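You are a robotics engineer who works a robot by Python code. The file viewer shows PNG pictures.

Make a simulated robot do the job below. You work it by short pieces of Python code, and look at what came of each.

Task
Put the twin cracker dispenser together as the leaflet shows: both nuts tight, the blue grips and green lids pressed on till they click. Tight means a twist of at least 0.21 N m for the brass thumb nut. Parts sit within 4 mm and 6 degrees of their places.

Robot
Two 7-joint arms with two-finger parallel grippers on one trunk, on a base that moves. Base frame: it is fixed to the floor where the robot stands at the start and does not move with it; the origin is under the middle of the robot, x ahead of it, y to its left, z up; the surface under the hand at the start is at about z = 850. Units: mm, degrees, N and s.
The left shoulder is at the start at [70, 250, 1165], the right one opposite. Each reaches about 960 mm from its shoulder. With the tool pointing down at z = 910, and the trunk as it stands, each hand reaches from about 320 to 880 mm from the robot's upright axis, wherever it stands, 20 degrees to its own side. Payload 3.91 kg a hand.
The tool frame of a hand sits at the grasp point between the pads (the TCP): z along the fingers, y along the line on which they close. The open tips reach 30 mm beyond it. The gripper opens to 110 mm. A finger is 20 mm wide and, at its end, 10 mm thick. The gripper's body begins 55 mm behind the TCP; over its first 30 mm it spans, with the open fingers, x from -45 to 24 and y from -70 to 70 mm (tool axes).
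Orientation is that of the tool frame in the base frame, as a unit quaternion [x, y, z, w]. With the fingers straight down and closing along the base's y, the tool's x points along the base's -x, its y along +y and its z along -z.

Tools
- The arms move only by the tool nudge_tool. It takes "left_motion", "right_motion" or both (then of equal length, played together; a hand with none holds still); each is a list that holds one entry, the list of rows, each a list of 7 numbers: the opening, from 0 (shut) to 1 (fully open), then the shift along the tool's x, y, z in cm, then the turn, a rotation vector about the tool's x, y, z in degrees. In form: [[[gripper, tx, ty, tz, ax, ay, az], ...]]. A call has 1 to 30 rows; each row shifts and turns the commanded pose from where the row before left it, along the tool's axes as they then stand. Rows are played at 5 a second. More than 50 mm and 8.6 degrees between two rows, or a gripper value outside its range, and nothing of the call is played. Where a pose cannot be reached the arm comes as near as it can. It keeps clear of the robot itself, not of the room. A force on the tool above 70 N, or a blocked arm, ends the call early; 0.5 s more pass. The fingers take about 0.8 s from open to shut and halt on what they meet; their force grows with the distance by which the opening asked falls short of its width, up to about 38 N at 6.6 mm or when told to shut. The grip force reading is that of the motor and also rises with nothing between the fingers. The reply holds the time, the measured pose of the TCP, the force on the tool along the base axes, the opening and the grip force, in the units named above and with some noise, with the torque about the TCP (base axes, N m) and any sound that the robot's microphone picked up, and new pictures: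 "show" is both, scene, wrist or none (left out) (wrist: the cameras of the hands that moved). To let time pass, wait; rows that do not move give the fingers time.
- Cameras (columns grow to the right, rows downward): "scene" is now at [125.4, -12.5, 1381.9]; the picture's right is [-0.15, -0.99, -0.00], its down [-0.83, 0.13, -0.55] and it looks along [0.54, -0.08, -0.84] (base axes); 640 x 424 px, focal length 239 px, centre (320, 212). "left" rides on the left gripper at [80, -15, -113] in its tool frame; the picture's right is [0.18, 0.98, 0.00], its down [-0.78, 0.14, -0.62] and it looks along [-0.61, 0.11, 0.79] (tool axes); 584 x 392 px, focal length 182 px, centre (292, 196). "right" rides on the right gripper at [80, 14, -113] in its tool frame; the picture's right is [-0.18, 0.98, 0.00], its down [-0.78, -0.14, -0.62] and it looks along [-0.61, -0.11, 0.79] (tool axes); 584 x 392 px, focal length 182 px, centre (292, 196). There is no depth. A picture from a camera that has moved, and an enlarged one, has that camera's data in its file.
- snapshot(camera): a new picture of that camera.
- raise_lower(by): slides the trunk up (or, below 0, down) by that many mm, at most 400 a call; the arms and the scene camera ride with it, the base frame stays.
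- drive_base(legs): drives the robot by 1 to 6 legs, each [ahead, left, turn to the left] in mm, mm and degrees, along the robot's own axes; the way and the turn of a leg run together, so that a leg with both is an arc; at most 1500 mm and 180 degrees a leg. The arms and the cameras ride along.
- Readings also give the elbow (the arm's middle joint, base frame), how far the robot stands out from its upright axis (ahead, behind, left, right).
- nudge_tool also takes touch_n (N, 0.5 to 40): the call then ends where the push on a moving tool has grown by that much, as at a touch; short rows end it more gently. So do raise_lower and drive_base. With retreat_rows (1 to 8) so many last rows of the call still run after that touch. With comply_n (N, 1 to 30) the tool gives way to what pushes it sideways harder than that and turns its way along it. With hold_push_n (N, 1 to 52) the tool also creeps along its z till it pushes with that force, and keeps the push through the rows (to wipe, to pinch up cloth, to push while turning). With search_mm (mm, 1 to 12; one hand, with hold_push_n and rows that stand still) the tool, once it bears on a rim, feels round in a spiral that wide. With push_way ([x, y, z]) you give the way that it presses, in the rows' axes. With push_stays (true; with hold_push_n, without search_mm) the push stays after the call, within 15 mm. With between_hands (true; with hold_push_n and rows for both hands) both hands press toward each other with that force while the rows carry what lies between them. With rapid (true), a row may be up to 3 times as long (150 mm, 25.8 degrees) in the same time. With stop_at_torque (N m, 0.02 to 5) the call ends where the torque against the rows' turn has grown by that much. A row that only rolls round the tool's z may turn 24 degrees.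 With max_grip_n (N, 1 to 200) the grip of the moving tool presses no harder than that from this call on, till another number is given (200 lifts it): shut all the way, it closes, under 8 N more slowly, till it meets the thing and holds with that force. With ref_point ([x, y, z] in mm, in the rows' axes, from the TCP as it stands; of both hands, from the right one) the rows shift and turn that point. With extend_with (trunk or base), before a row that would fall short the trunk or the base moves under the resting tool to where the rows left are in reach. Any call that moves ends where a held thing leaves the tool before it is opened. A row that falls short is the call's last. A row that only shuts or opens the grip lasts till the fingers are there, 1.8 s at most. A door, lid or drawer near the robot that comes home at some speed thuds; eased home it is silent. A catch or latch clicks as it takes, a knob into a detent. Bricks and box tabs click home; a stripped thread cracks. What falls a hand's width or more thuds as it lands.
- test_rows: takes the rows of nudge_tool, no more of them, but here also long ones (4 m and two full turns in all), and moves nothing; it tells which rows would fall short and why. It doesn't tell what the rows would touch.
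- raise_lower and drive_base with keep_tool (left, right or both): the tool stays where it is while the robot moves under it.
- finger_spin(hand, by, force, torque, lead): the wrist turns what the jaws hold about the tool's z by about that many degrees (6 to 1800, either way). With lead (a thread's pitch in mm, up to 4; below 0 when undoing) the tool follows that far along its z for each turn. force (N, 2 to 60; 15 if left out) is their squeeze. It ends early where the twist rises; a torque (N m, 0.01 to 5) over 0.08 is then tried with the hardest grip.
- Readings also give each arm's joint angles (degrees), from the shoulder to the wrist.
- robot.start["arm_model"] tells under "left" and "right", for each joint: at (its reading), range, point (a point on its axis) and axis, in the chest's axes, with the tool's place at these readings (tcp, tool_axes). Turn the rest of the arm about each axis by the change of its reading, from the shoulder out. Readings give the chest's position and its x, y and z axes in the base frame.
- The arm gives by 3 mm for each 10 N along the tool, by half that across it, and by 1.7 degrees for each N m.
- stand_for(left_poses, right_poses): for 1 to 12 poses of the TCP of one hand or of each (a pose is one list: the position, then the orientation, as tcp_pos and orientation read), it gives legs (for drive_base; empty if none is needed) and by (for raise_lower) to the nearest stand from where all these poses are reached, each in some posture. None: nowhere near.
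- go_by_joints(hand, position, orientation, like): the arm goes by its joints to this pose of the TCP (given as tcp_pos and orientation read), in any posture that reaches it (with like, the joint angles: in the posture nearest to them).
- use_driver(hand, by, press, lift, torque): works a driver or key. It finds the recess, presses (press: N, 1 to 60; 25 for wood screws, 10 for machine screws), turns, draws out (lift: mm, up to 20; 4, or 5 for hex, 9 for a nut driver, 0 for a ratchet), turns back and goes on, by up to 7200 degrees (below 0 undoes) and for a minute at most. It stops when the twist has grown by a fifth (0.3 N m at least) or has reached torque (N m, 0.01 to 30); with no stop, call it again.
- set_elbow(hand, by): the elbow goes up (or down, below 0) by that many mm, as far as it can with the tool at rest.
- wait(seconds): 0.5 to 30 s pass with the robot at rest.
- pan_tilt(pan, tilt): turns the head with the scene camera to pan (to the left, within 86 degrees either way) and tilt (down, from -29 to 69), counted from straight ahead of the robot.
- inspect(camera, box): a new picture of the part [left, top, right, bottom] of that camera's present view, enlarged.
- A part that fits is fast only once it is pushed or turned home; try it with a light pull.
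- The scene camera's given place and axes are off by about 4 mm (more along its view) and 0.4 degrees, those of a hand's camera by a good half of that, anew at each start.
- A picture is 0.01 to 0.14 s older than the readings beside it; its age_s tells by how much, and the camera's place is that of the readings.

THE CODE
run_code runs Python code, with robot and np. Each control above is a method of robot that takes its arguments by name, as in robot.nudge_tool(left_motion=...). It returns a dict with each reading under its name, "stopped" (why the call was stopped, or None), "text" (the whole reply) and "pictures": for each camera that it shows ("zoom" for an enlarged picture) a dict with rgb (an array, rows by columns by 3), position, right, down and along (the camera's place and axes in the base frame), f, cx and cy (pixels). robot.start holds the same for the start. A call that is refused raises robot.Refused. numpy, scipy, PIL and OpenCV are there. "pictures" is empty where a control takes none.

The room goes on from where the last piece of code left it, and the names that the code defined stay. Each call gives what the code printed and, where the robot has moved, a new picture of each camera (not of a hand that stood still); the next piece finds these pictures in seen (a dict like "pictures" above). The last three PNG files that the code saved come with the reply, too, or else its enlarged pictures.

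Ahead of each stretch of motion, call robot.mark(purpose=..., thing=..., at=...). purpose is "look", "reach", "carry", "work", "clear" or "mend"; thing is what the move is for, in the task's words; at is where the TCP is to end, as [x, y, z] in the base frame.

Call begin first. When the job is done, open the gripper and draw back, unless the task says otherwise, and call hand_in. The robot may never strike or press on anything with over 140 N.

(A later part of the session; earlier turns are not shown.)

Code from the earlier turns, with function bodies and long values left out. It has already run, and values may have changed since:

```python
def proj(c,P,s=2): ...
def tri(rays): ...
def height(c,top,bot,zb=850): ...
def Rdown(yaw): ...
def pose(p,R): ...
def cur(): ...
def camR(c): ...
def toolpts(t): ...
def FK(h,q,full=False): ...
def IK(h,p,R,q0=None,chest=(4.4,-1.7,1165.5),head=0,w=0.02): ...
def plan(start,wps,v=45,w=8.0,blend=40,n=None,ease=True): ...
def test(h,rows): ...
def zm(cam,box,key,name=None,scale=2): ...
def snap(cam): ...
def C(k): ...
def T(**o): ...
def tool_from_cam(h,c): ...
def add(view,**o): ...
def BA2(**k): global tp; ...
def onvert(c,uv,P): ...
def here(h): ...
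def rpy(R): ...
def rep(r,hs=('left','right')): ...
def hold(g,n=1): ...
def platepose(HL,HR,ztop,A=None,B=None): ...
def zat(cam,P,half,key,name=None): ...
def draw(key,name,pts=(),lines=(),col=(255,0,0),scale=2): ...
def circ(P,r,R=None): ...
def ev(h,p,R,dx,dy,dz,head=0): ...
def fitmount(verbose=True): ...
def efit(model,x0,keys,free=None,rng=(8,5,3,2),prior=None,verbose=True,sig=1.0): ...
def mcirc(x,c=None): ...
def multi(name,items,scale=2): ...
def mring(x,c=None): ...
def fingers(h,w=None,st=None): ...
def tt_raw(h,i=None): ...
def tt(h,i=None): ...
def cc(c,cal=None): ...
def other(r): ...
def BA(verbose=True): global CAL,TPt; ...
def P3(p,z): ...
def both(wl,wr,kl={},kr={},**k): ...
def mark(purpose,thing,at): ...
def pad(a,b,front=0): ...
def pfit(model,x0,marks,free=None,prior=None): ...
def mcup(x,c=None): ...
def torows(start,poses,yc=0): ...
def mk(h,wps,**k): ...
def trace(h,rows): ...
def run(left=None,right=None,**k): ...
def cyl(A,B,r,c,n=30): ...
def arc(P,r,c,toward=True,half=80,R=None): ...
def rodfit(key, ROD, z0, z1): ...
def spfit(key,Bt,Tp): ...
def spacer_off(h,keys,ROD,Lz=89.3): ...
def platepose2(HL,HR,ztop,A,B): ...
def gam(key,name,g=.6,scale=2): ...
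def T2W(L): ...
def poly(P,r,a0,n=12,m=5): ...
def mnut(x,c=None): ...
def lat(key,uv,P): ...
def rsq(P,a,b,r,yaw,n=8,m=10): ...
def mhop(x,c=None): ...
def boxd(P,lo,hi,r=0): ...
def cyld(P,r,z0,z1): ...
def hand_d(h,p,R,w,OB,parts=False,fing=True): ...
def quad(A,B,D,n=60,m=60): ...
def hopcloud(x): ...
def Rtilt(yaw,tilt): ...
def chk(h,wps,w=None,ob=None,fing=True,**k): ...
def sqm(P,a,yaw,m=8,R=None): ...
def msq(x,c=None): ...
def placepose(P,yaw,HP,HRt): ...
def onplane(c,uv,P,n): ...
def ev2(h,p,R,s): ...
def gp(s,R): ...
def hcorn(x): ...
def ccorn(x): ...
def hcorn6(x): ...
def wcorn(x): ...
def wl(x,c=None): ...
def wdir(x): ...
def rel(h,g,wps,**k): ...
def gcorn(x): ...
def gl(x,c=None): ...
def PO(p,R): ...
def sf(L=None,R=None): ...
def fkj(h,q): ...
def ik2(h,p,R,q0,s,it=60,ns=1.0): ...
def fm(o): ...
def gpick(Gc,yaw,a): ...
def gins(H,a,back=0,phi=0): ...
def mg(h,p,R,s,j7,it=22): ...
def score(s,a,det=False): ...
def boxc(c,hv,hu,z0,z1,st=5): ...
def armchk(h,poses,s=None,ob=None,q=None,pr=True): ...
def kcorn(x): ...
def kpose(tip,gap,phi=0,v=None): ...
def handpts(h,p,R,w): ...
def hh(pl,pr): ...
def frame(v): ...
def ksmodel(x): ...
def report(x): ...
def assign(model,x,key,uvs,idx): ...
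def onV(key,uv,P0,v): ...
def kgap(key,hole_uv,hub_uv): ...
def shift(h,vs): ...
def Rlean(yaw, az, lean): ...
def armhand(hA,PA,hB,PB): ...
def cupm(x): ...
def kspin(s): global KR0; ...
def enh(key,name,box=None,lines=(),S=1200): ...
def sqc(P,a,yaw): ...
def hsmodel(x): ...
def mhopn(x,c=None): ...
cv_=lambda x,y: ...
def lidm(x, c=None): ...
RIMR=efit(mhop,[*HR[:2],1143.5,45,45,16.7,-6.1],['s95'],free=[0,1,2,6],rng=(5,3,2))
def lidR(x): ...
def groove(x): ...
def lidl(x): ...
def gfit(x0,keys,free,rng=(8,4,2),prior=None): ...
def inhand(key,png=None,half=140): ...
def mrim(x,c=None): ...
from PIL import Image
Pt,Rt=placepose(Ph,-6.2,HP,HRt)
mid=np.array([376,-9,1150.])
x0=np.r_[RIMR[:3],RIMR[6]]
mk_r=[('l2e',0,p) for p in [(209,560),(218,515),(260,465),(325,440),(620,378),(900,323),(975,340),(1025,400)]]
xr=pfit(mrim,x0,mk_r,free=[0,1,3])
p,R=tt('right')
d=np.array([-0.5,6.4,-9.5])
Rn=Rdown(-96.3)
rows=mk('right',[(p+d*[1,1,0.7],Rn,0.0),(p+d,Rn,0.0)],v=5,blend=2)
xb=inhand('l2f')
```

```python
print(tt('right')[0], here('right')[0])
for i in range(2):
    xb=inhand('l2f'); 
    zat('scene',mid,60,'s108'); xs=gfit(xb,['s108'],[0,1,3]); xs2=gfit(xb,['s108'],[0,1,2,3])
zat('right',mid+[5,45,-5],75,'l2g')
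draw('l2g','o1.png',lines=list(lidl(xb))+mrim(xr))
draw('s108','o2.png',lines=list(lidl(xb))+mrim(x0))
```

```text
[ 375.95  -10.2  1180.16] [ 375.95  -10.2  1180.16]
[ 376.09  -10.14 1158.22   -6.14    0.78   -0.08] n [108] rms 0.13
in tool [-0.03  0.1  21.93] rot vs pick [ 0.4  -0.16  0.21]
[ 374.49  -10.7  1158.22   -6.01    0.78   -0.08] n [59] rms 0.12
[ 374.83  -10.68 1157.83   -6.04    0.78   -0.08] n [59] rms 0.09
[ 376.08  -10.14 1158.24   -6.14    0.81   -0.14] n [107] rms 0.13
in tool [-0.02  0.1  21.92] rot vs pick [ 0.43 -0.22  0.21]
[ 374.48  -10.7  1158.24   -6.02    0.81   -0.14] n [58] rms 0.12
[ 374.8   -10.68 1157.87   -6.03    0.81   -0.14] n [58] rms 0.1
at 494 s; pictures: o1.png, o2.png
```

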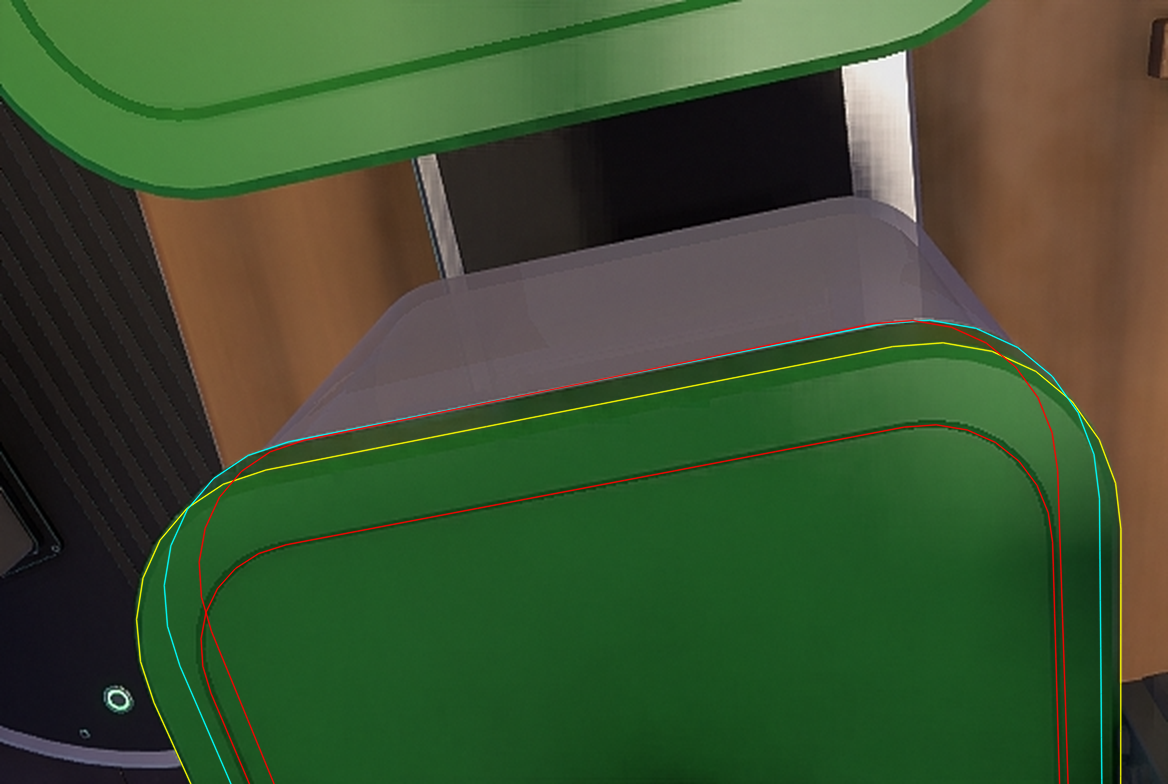

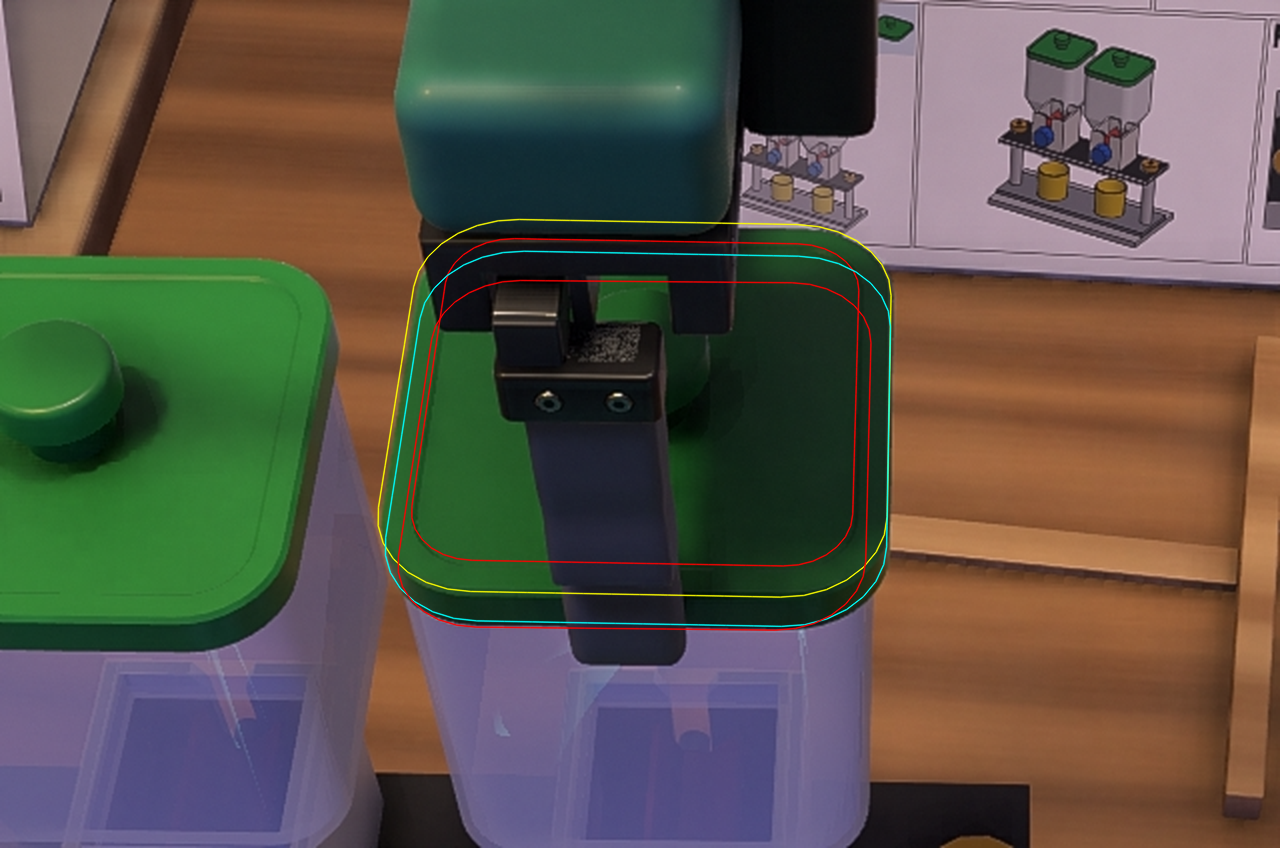

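```python
mark('work','second green lid',[376.0,-8.8,1167.8])
rows=shift('right',[np.array([0.3,1.2,-1.5]),np.array([0,0,-1.5])]+[np.array([0,0,-2.0])]*6)
r=run(right=rows,max_grip_n=24,touch_n=6)
xb=inhand('l2h'); print(xb)
zat('scene',mid,60,'s109','s109.png')
```

```text
right meas-pred [-1.98  0.71  2.92] rot [-0.11 -0.06  0.02]
t 496.3 stopped: stopped in row 8 (right hand): the force on the tool changed by as much as was asked; the commanded pose now lies on the row's line, as far along as the tool got
right [ 374.28   -8.29 1168.07] rpy [  0.13   0.16 -96.3 ] F [1.1, 0.6, 0.1] T [-0.06, -0.07, 0.02] w 94.7 gf 21.8 
   q [98.5, 22.9, -92.6, 114.0, -82.9, 87.3, 11.1] elb [381.4, -381.3, 1374.3]
    ['heard: snap']
[ 374.43   -8.28 1146.13   -6.14    0.63   -0.1 ] n [107] rms 0.11
in tool [-0.03  0.1  21.95] rot vs pick [ 0.35 -0.13  0.2 ]
[ 374.43   -8.28 1146.13   -6.14    0.63   -0.1 ]
at 496 s; pictures: scene, right, s109.png
```

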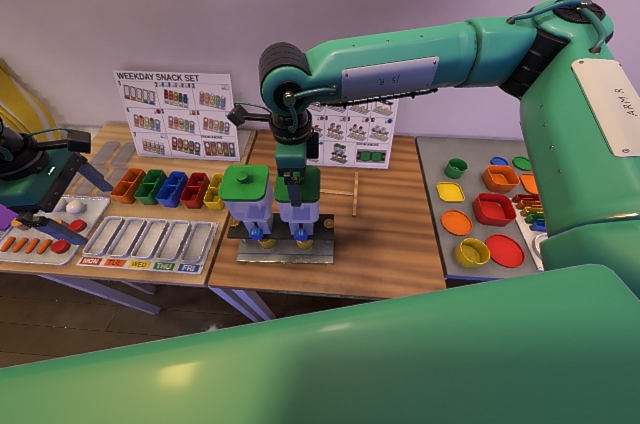

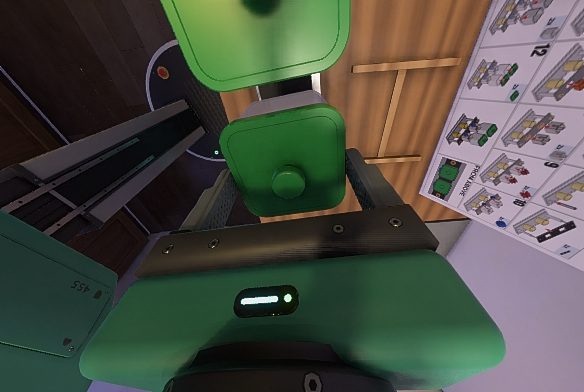

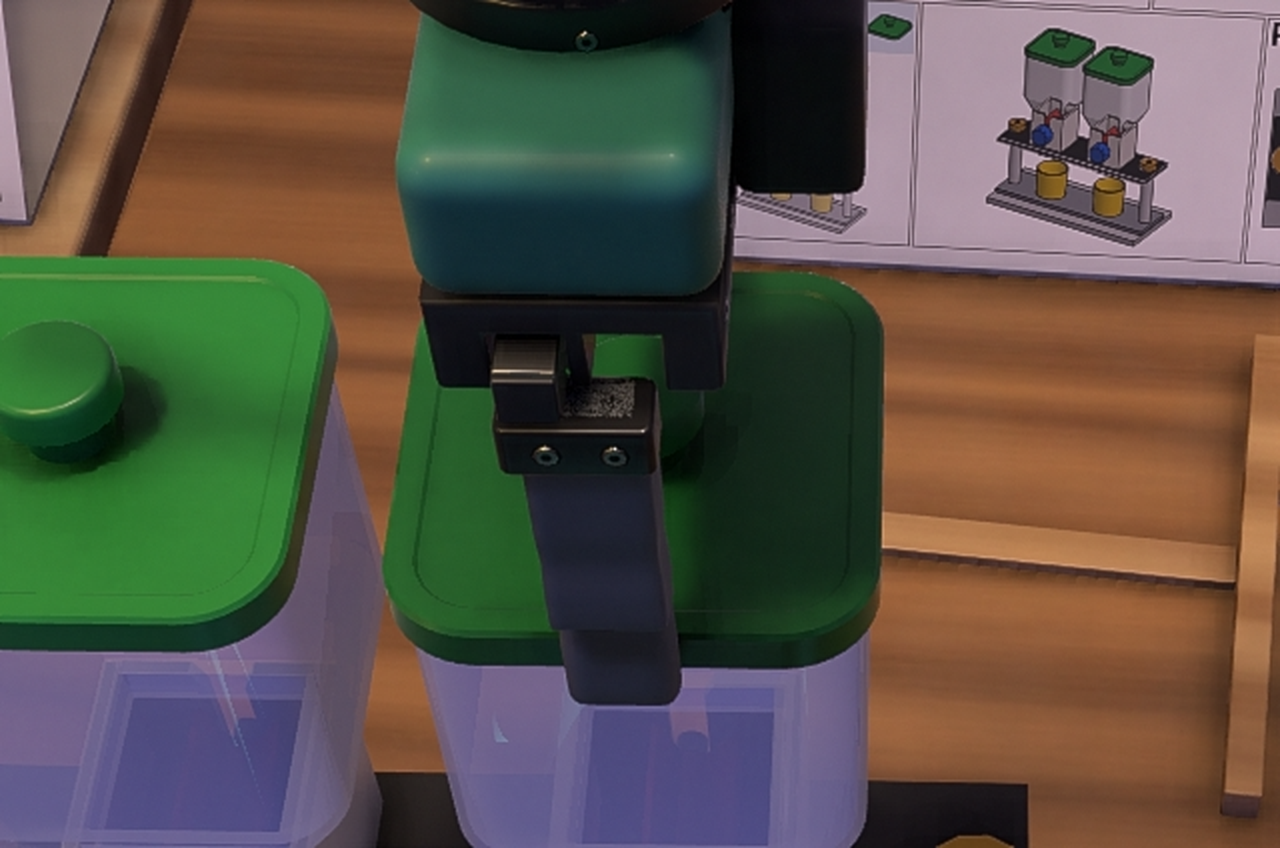

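```python
mark('work','second green lid',[375.3,-8.5,1170])
rows=shift('right',[np.array([0.5,-0.1,-1.6])]*2+[np.zeros(3)]*2)
r=run(right=rows,max_grip_n=24)
zat('scene',mid,60,'s110')
rows=shift('right',[np.array([0,0,2.9])]*2+[np.zeros(3)]*4)
r=run(right=rows,max_grip_n=24)
xb=inhand('l2i'); print(xb)
zat('scene',mid,60,'s111','s111.png')
a=C('s110')['rgb'].astype(float); b=C('s111')['rgb'].astype(float)
Image.fromarray(np.clip(np.abs(a-b)*4,0,255).astype(np.uint8)).resize((1280,848)).save('diff.png')
```

```text
right meas-pred [-0.61 -0.19  3.21] rot [ 0.1   0.15 -0.02]
t 497.3 stopped: None
right [ 374.73   -8.66 1167.71] rpy [ -0.03   0.25 -96.32] F [-1.3, 0.9, 6.7] T [-0.1, 0.07, -0.03] w 94.7 gf 21.2 
   q [98.4, 22.9, -92.6, 113.6, -82.8, 87.4, 10.8] elb [381.0, -380.1, 1371.9]
right meas-pred [ 2.36 -0.2  -2.88] rot [-0.19  0.09 -0.03]
t 498.5 stopped: None
right [ 376.89   -8.85 1170.88] rpy [ -0.1    0.05 -96.35] F [-0.4, -1.0, -1.3] T [-0.01, 0.03, 0.03] w 94.7 gf 22.3 
   q [98.6, 22.8, -92.4, 113.5, -82.5, 87.6, 10.7] elb [379.2, -379.0, 1372.5]
[ 376.95   -8.86 1148.93   -6.17    0.54    0.06] n [107] rms 0.1
in tool [-0.02  0.1  21.94] rot vs pick [ 0.35 -0.21  0.21]
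[ 376.95   -8.86 1148.93   -6.17    0.54    0.06]
at 499 s; pictures: scene, s111.png, diff.png
```

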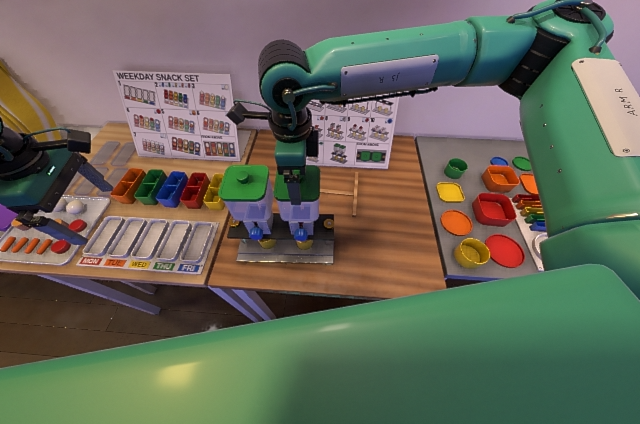

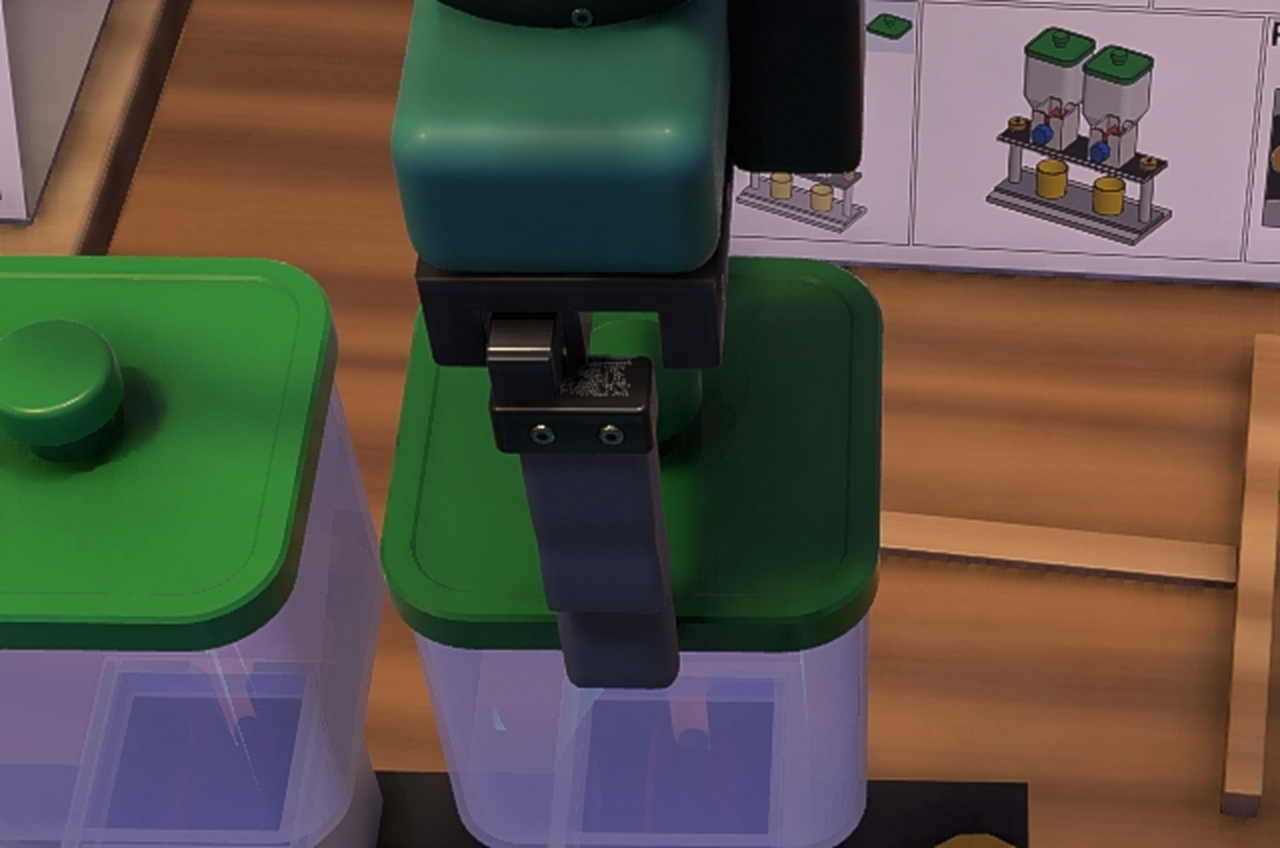

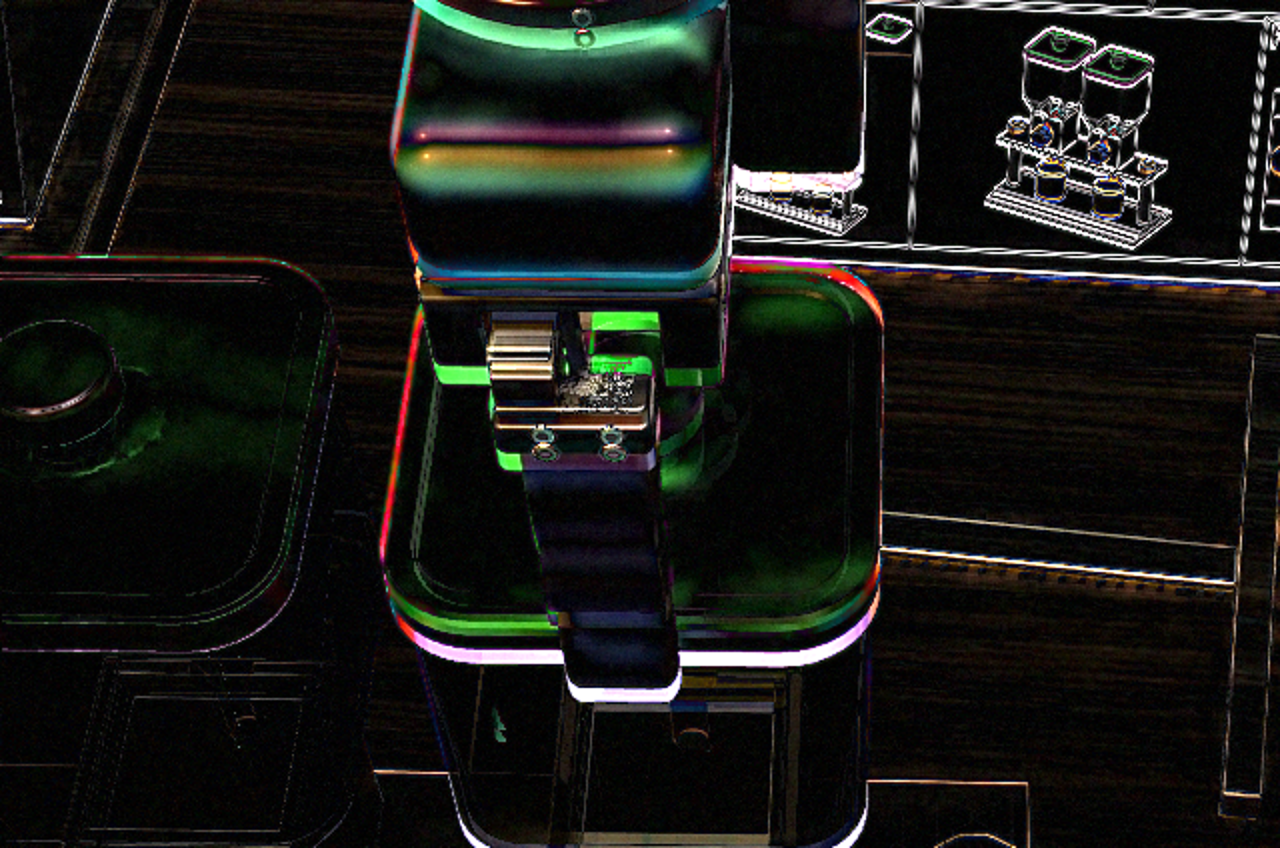

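```python
mark('work','second green lid',[375.8,-8.8,1167.7])
r=run(right=shift('right',[np.array([-0.5,0,-1.6]),np.array([-0.3,0,-1.5]),np.array([0,0,-1.2]),np.zeros(3),np.zeros(3)]),max_grip_n=24)
xb=inhand('l2j'); print(xb)
p,R=tt('right')
Pk=np.array([380,-260,1235.])
wps=[(p+[0,0,55],R,1.0),(Pk,Rdown(-98),1.0)]
print(chk('right',wps,w=110)); rows=rel('right',1.0,wps); test('right',rows); armchk('right',plan((p,R,1.0),wps))
```

```text
right meas-pred [-0.65  0.34  2.08] rot [-0.15 -0.14 -0.06]
t 499.6 stopped: None
right [ 375.55   -8.56 1168.31] rpy [  0.06  -0.08 -96.41] F [0.5, -0.6, 4.4] T [-0.09, -0.01, 0.03] w 94.7 gf 21.8 
   q [98.4, 22.7, -92.6, 113.7, -82.9, 87.5, 11.0] elb [380.9, -379.4, 1373.6]
[ 375.68   -8.64 1146.37   -6.25    0.38   -0.03] n [109] rms 0.12
in tool [-0.04  0.11 21.94] rot vs pick [ 0.34 -0.16  0.19]
[ 375.68   -8.64 1146.37   -6.25    0.38   -0.03]
min clearance 9.8 at [ 376.   -9. 1172.] {'hopR': (9.8, 'fing')}
9.8
right 9 rows: every row is in reach
worst margin (np.float64(0.0), 19, np.int64(6), 294, 'hopR') worst forearm (np.float64(0.0), 26, np.int64(6), 184, 'hopR') max err 0.0 q end [109.  61. -93. 124. -75.  96. -14.]
at 500 s; pictures: scene, 1065_zoom.png
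```

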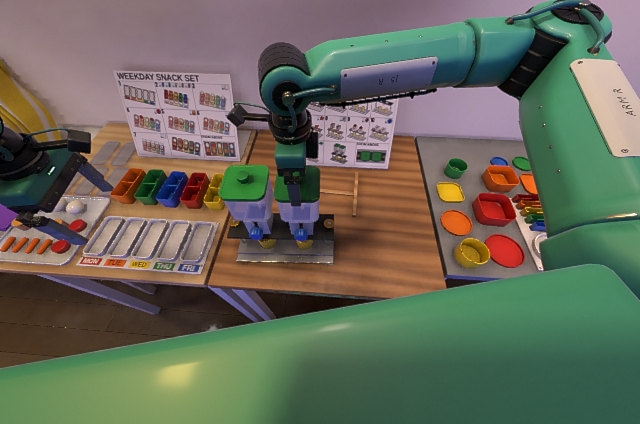

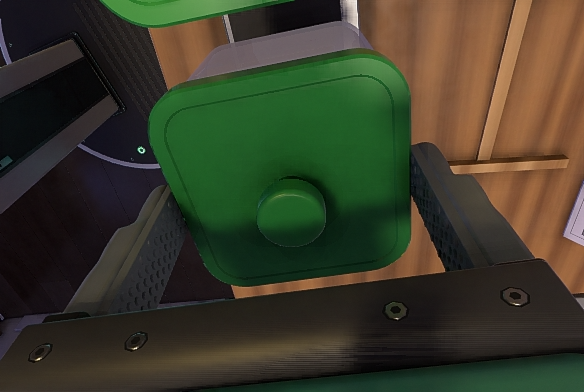

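```python
mark('clear','second green lid',Pk)
r=run(right=rows)
zat('scene',np.array([375,48,1020.]),150,'f1','f1.png')
zat('scene',np.array([365,48,950.]),110,'f2','f2.png')
zat('scene',np.array([381,45,1143.]),80,'f3','f3.png')
for x in ([388.6,103.9,1146,-6.5,0,0],[375.7,-8.6,1146,-6.3,0,0]):
    gfit(x,['f3'],[0,1,3]); gfit(x,['f3'],[0,1,2,3,4,5])
```

```text
right meas-pred [ 0.56  0.11 -2.76] rot [ 0.15 -0.07  0.25]
t 503.1 stopped: None
right [ 380.52 -259.89 1232.44] rpy [  0.05   0.16 -97.75] F [0.4, 0.0, 0.0] T [0.0, -0.03, 0.0] w 110.1 gf 0.0 
   q [102.9, 61.2, -87.2, 125.5, -76.8, 97.7, -12.9] elb [228.1, -598.8, 1371.2]
[ 389.44  104.1  1146.     -6.46    0.      0.  ] n [85] rms 0.24
[ 390.21  104.77 1144.2    -5.88    0.74    1.13] n [87] rms 0.2
[ 375.25   -7.97 1146.     -6.02    0.      0.  ] n [84] rms 0.15
[ 375.17   -7.94 1145.84   -5.99    0.19    0.34] n [86] rms 0.17
at 503 s; pictures: scene, right, f1.png, f2.png, f3.png
```

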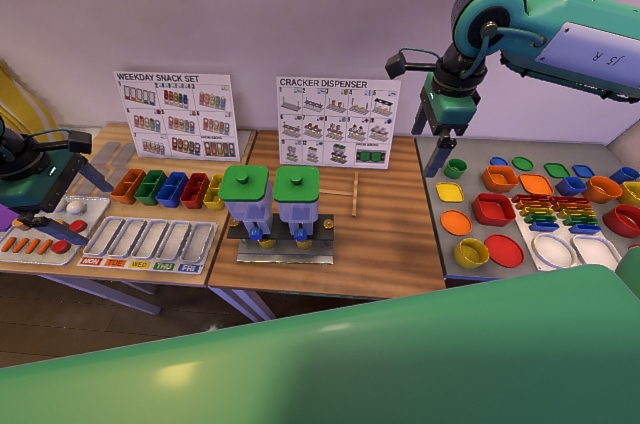

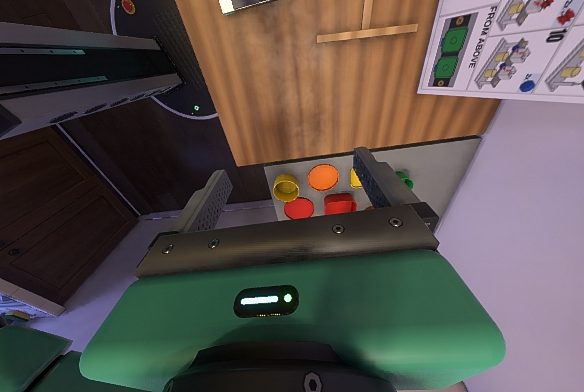

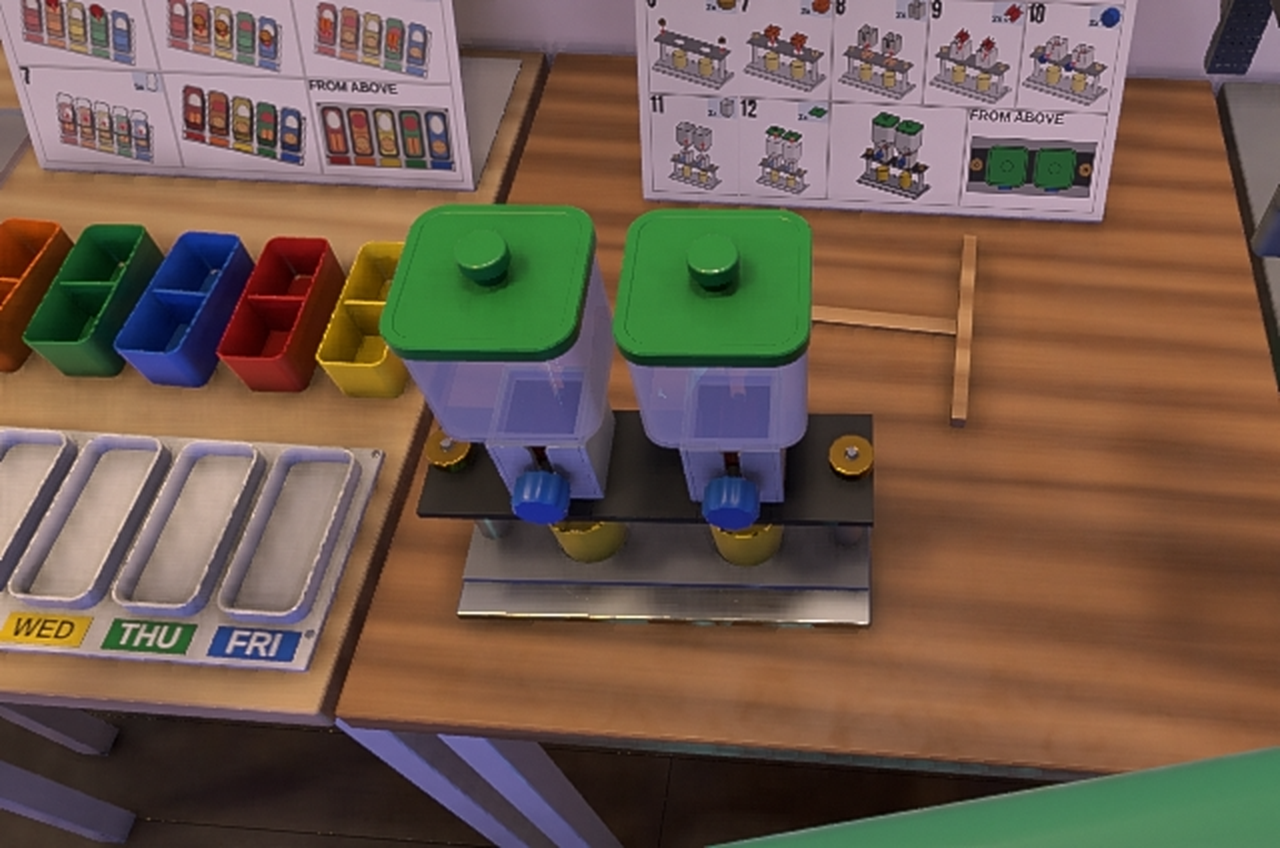

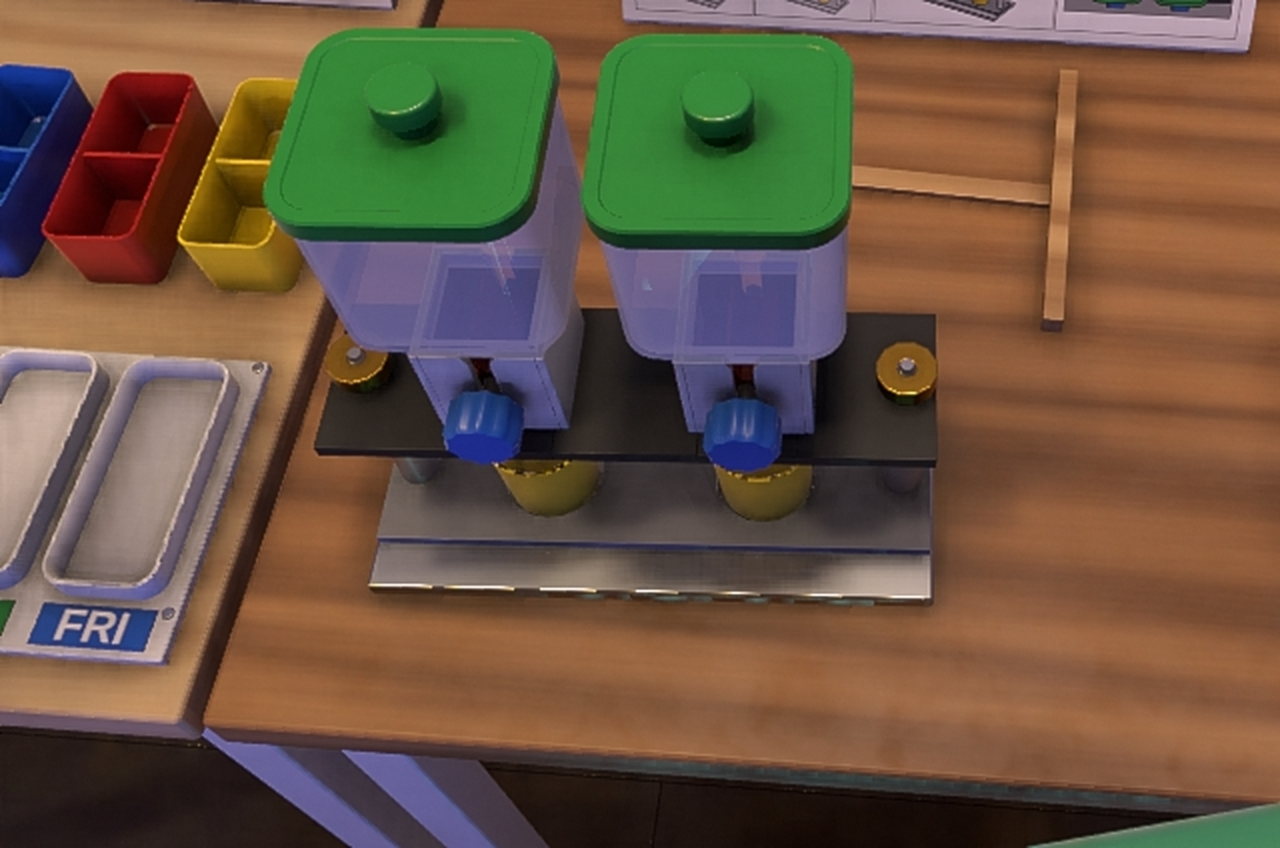

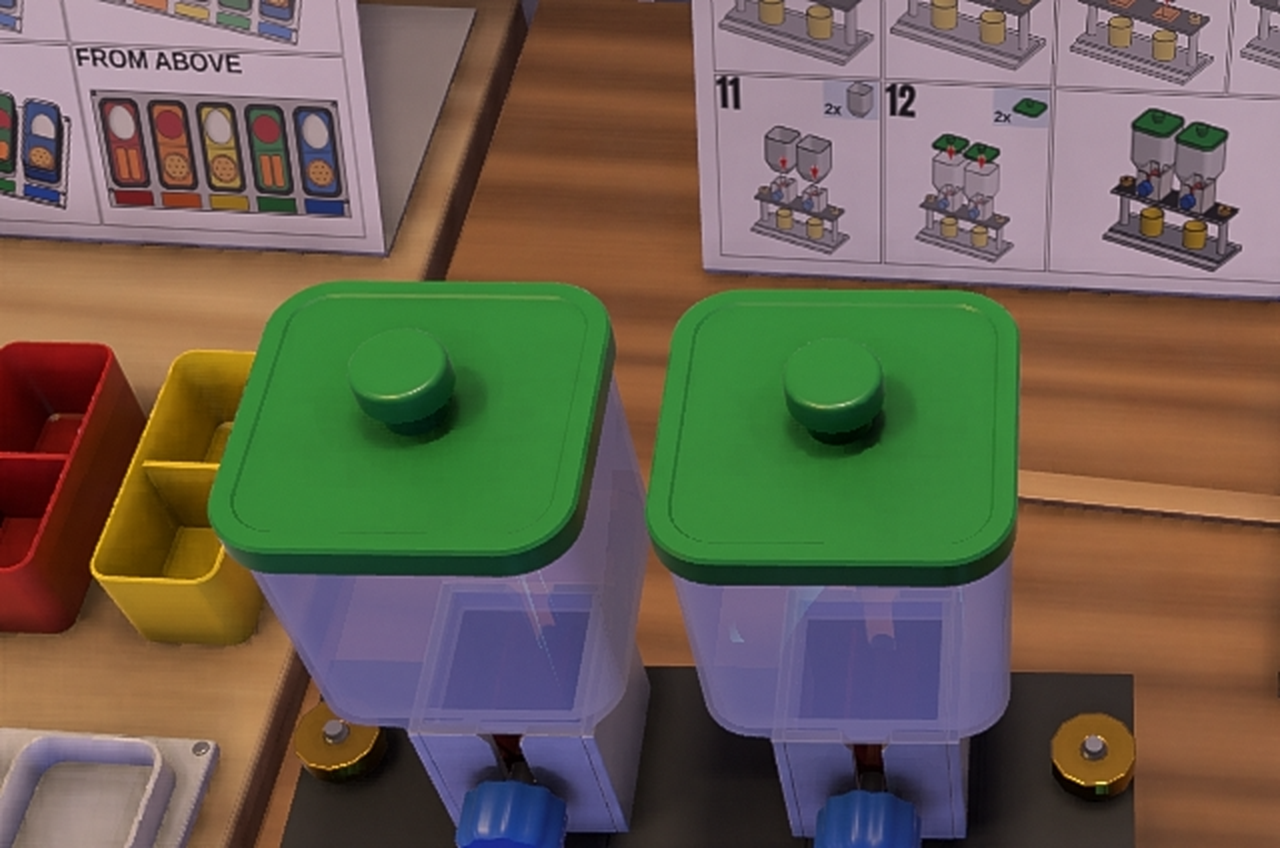

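```python
zm('scene',[272,72,406,172],'f4','f4.png')
zm('scene',[222,205,342,275],'f5','f5.png')
zm('scene',[318,135,398,172],'f6','f6.png')
```

```text
at 503 s; pictures: f4.png, f5.png, f6.png
```

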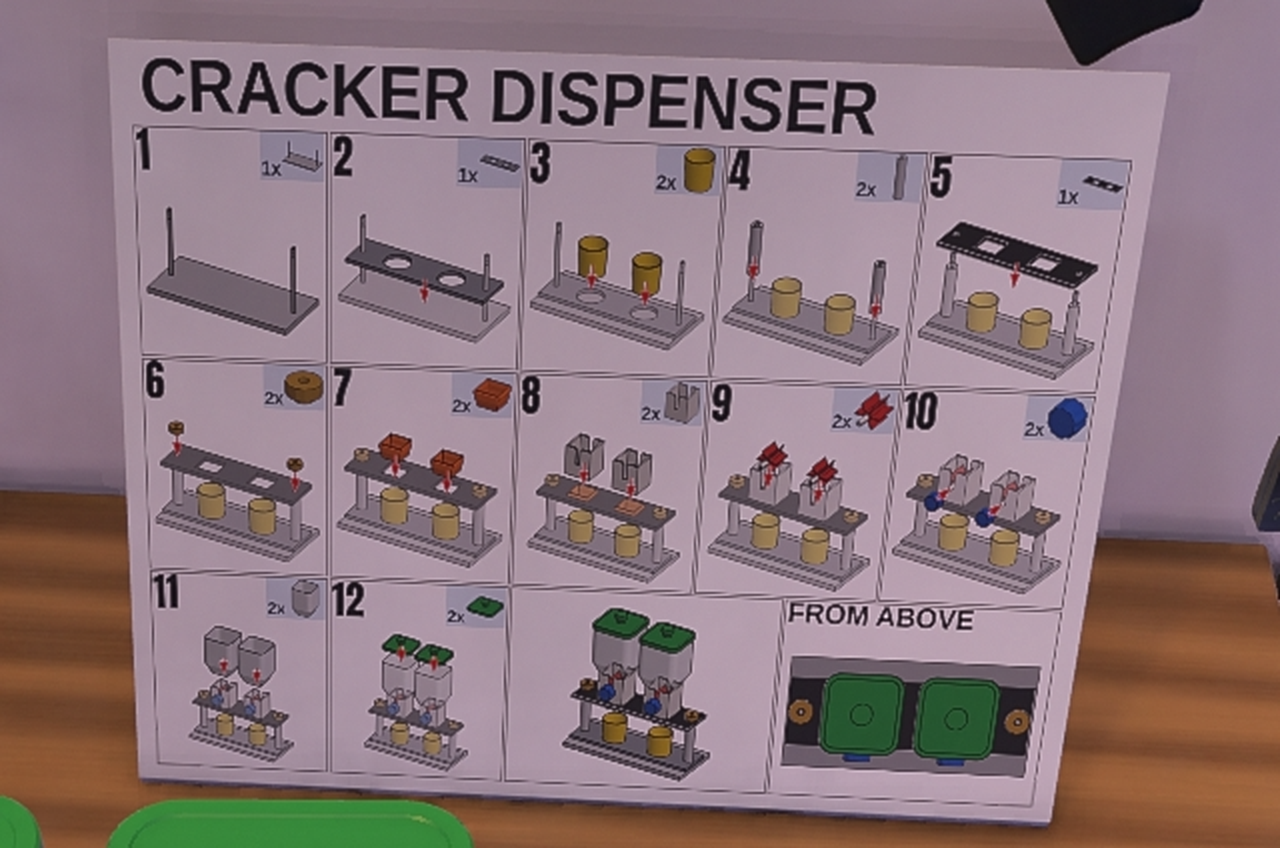

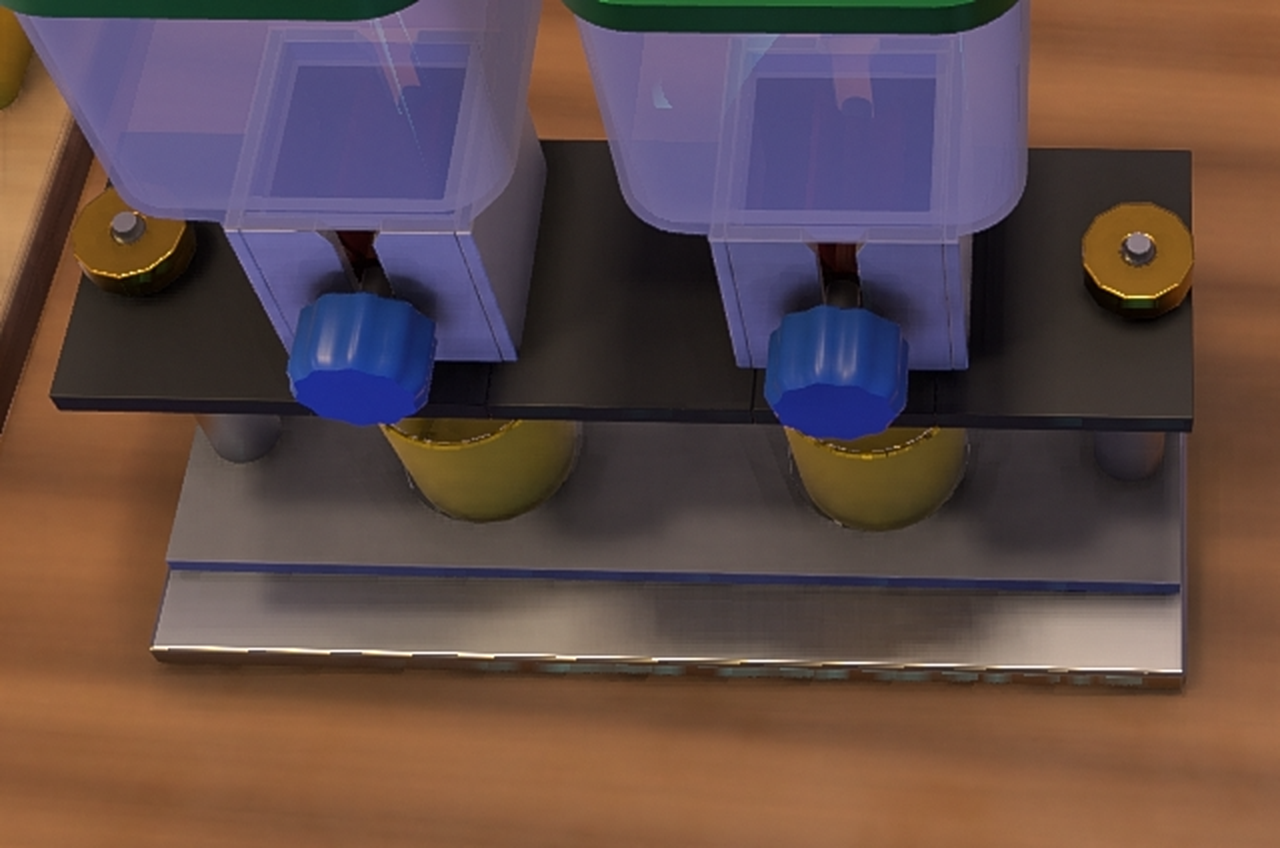

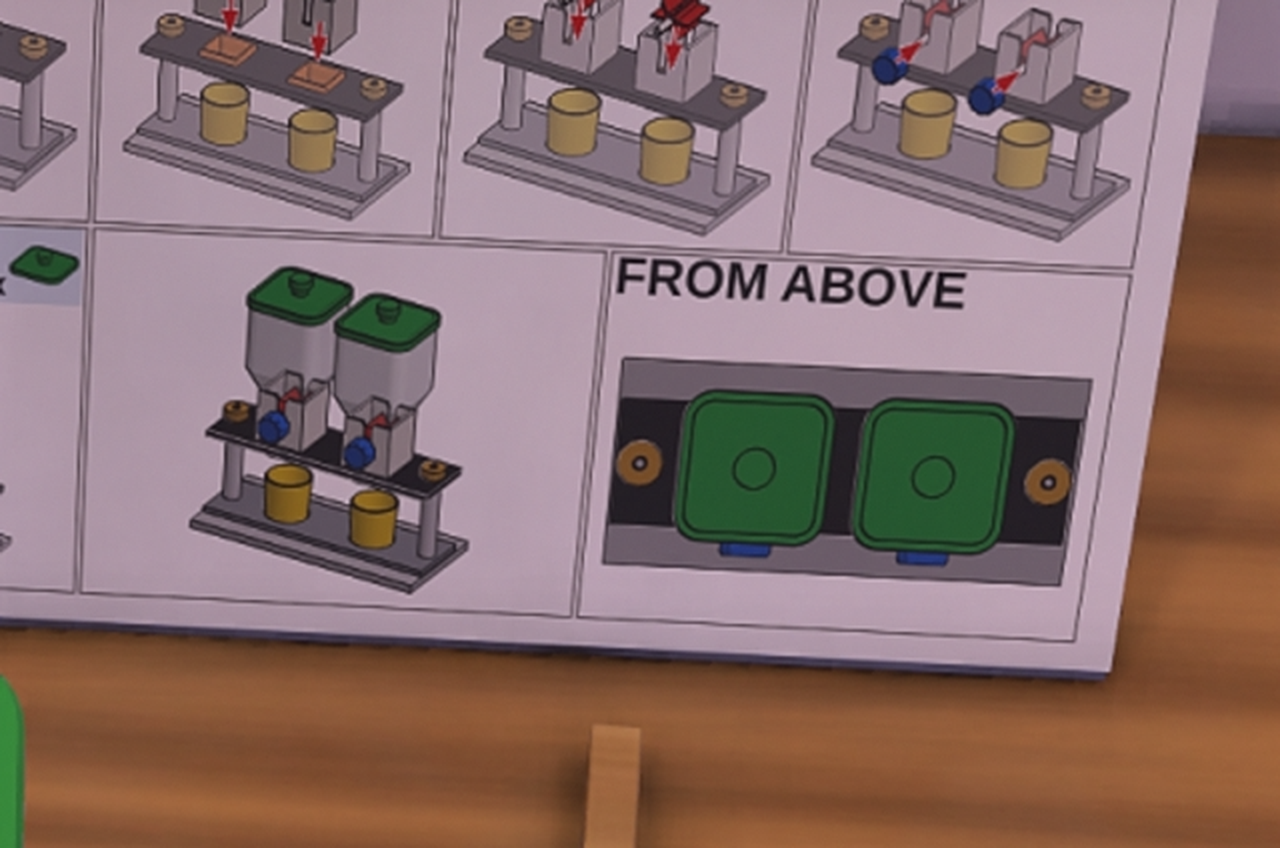

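Request:
hand_in()

```text
Handed in.
```

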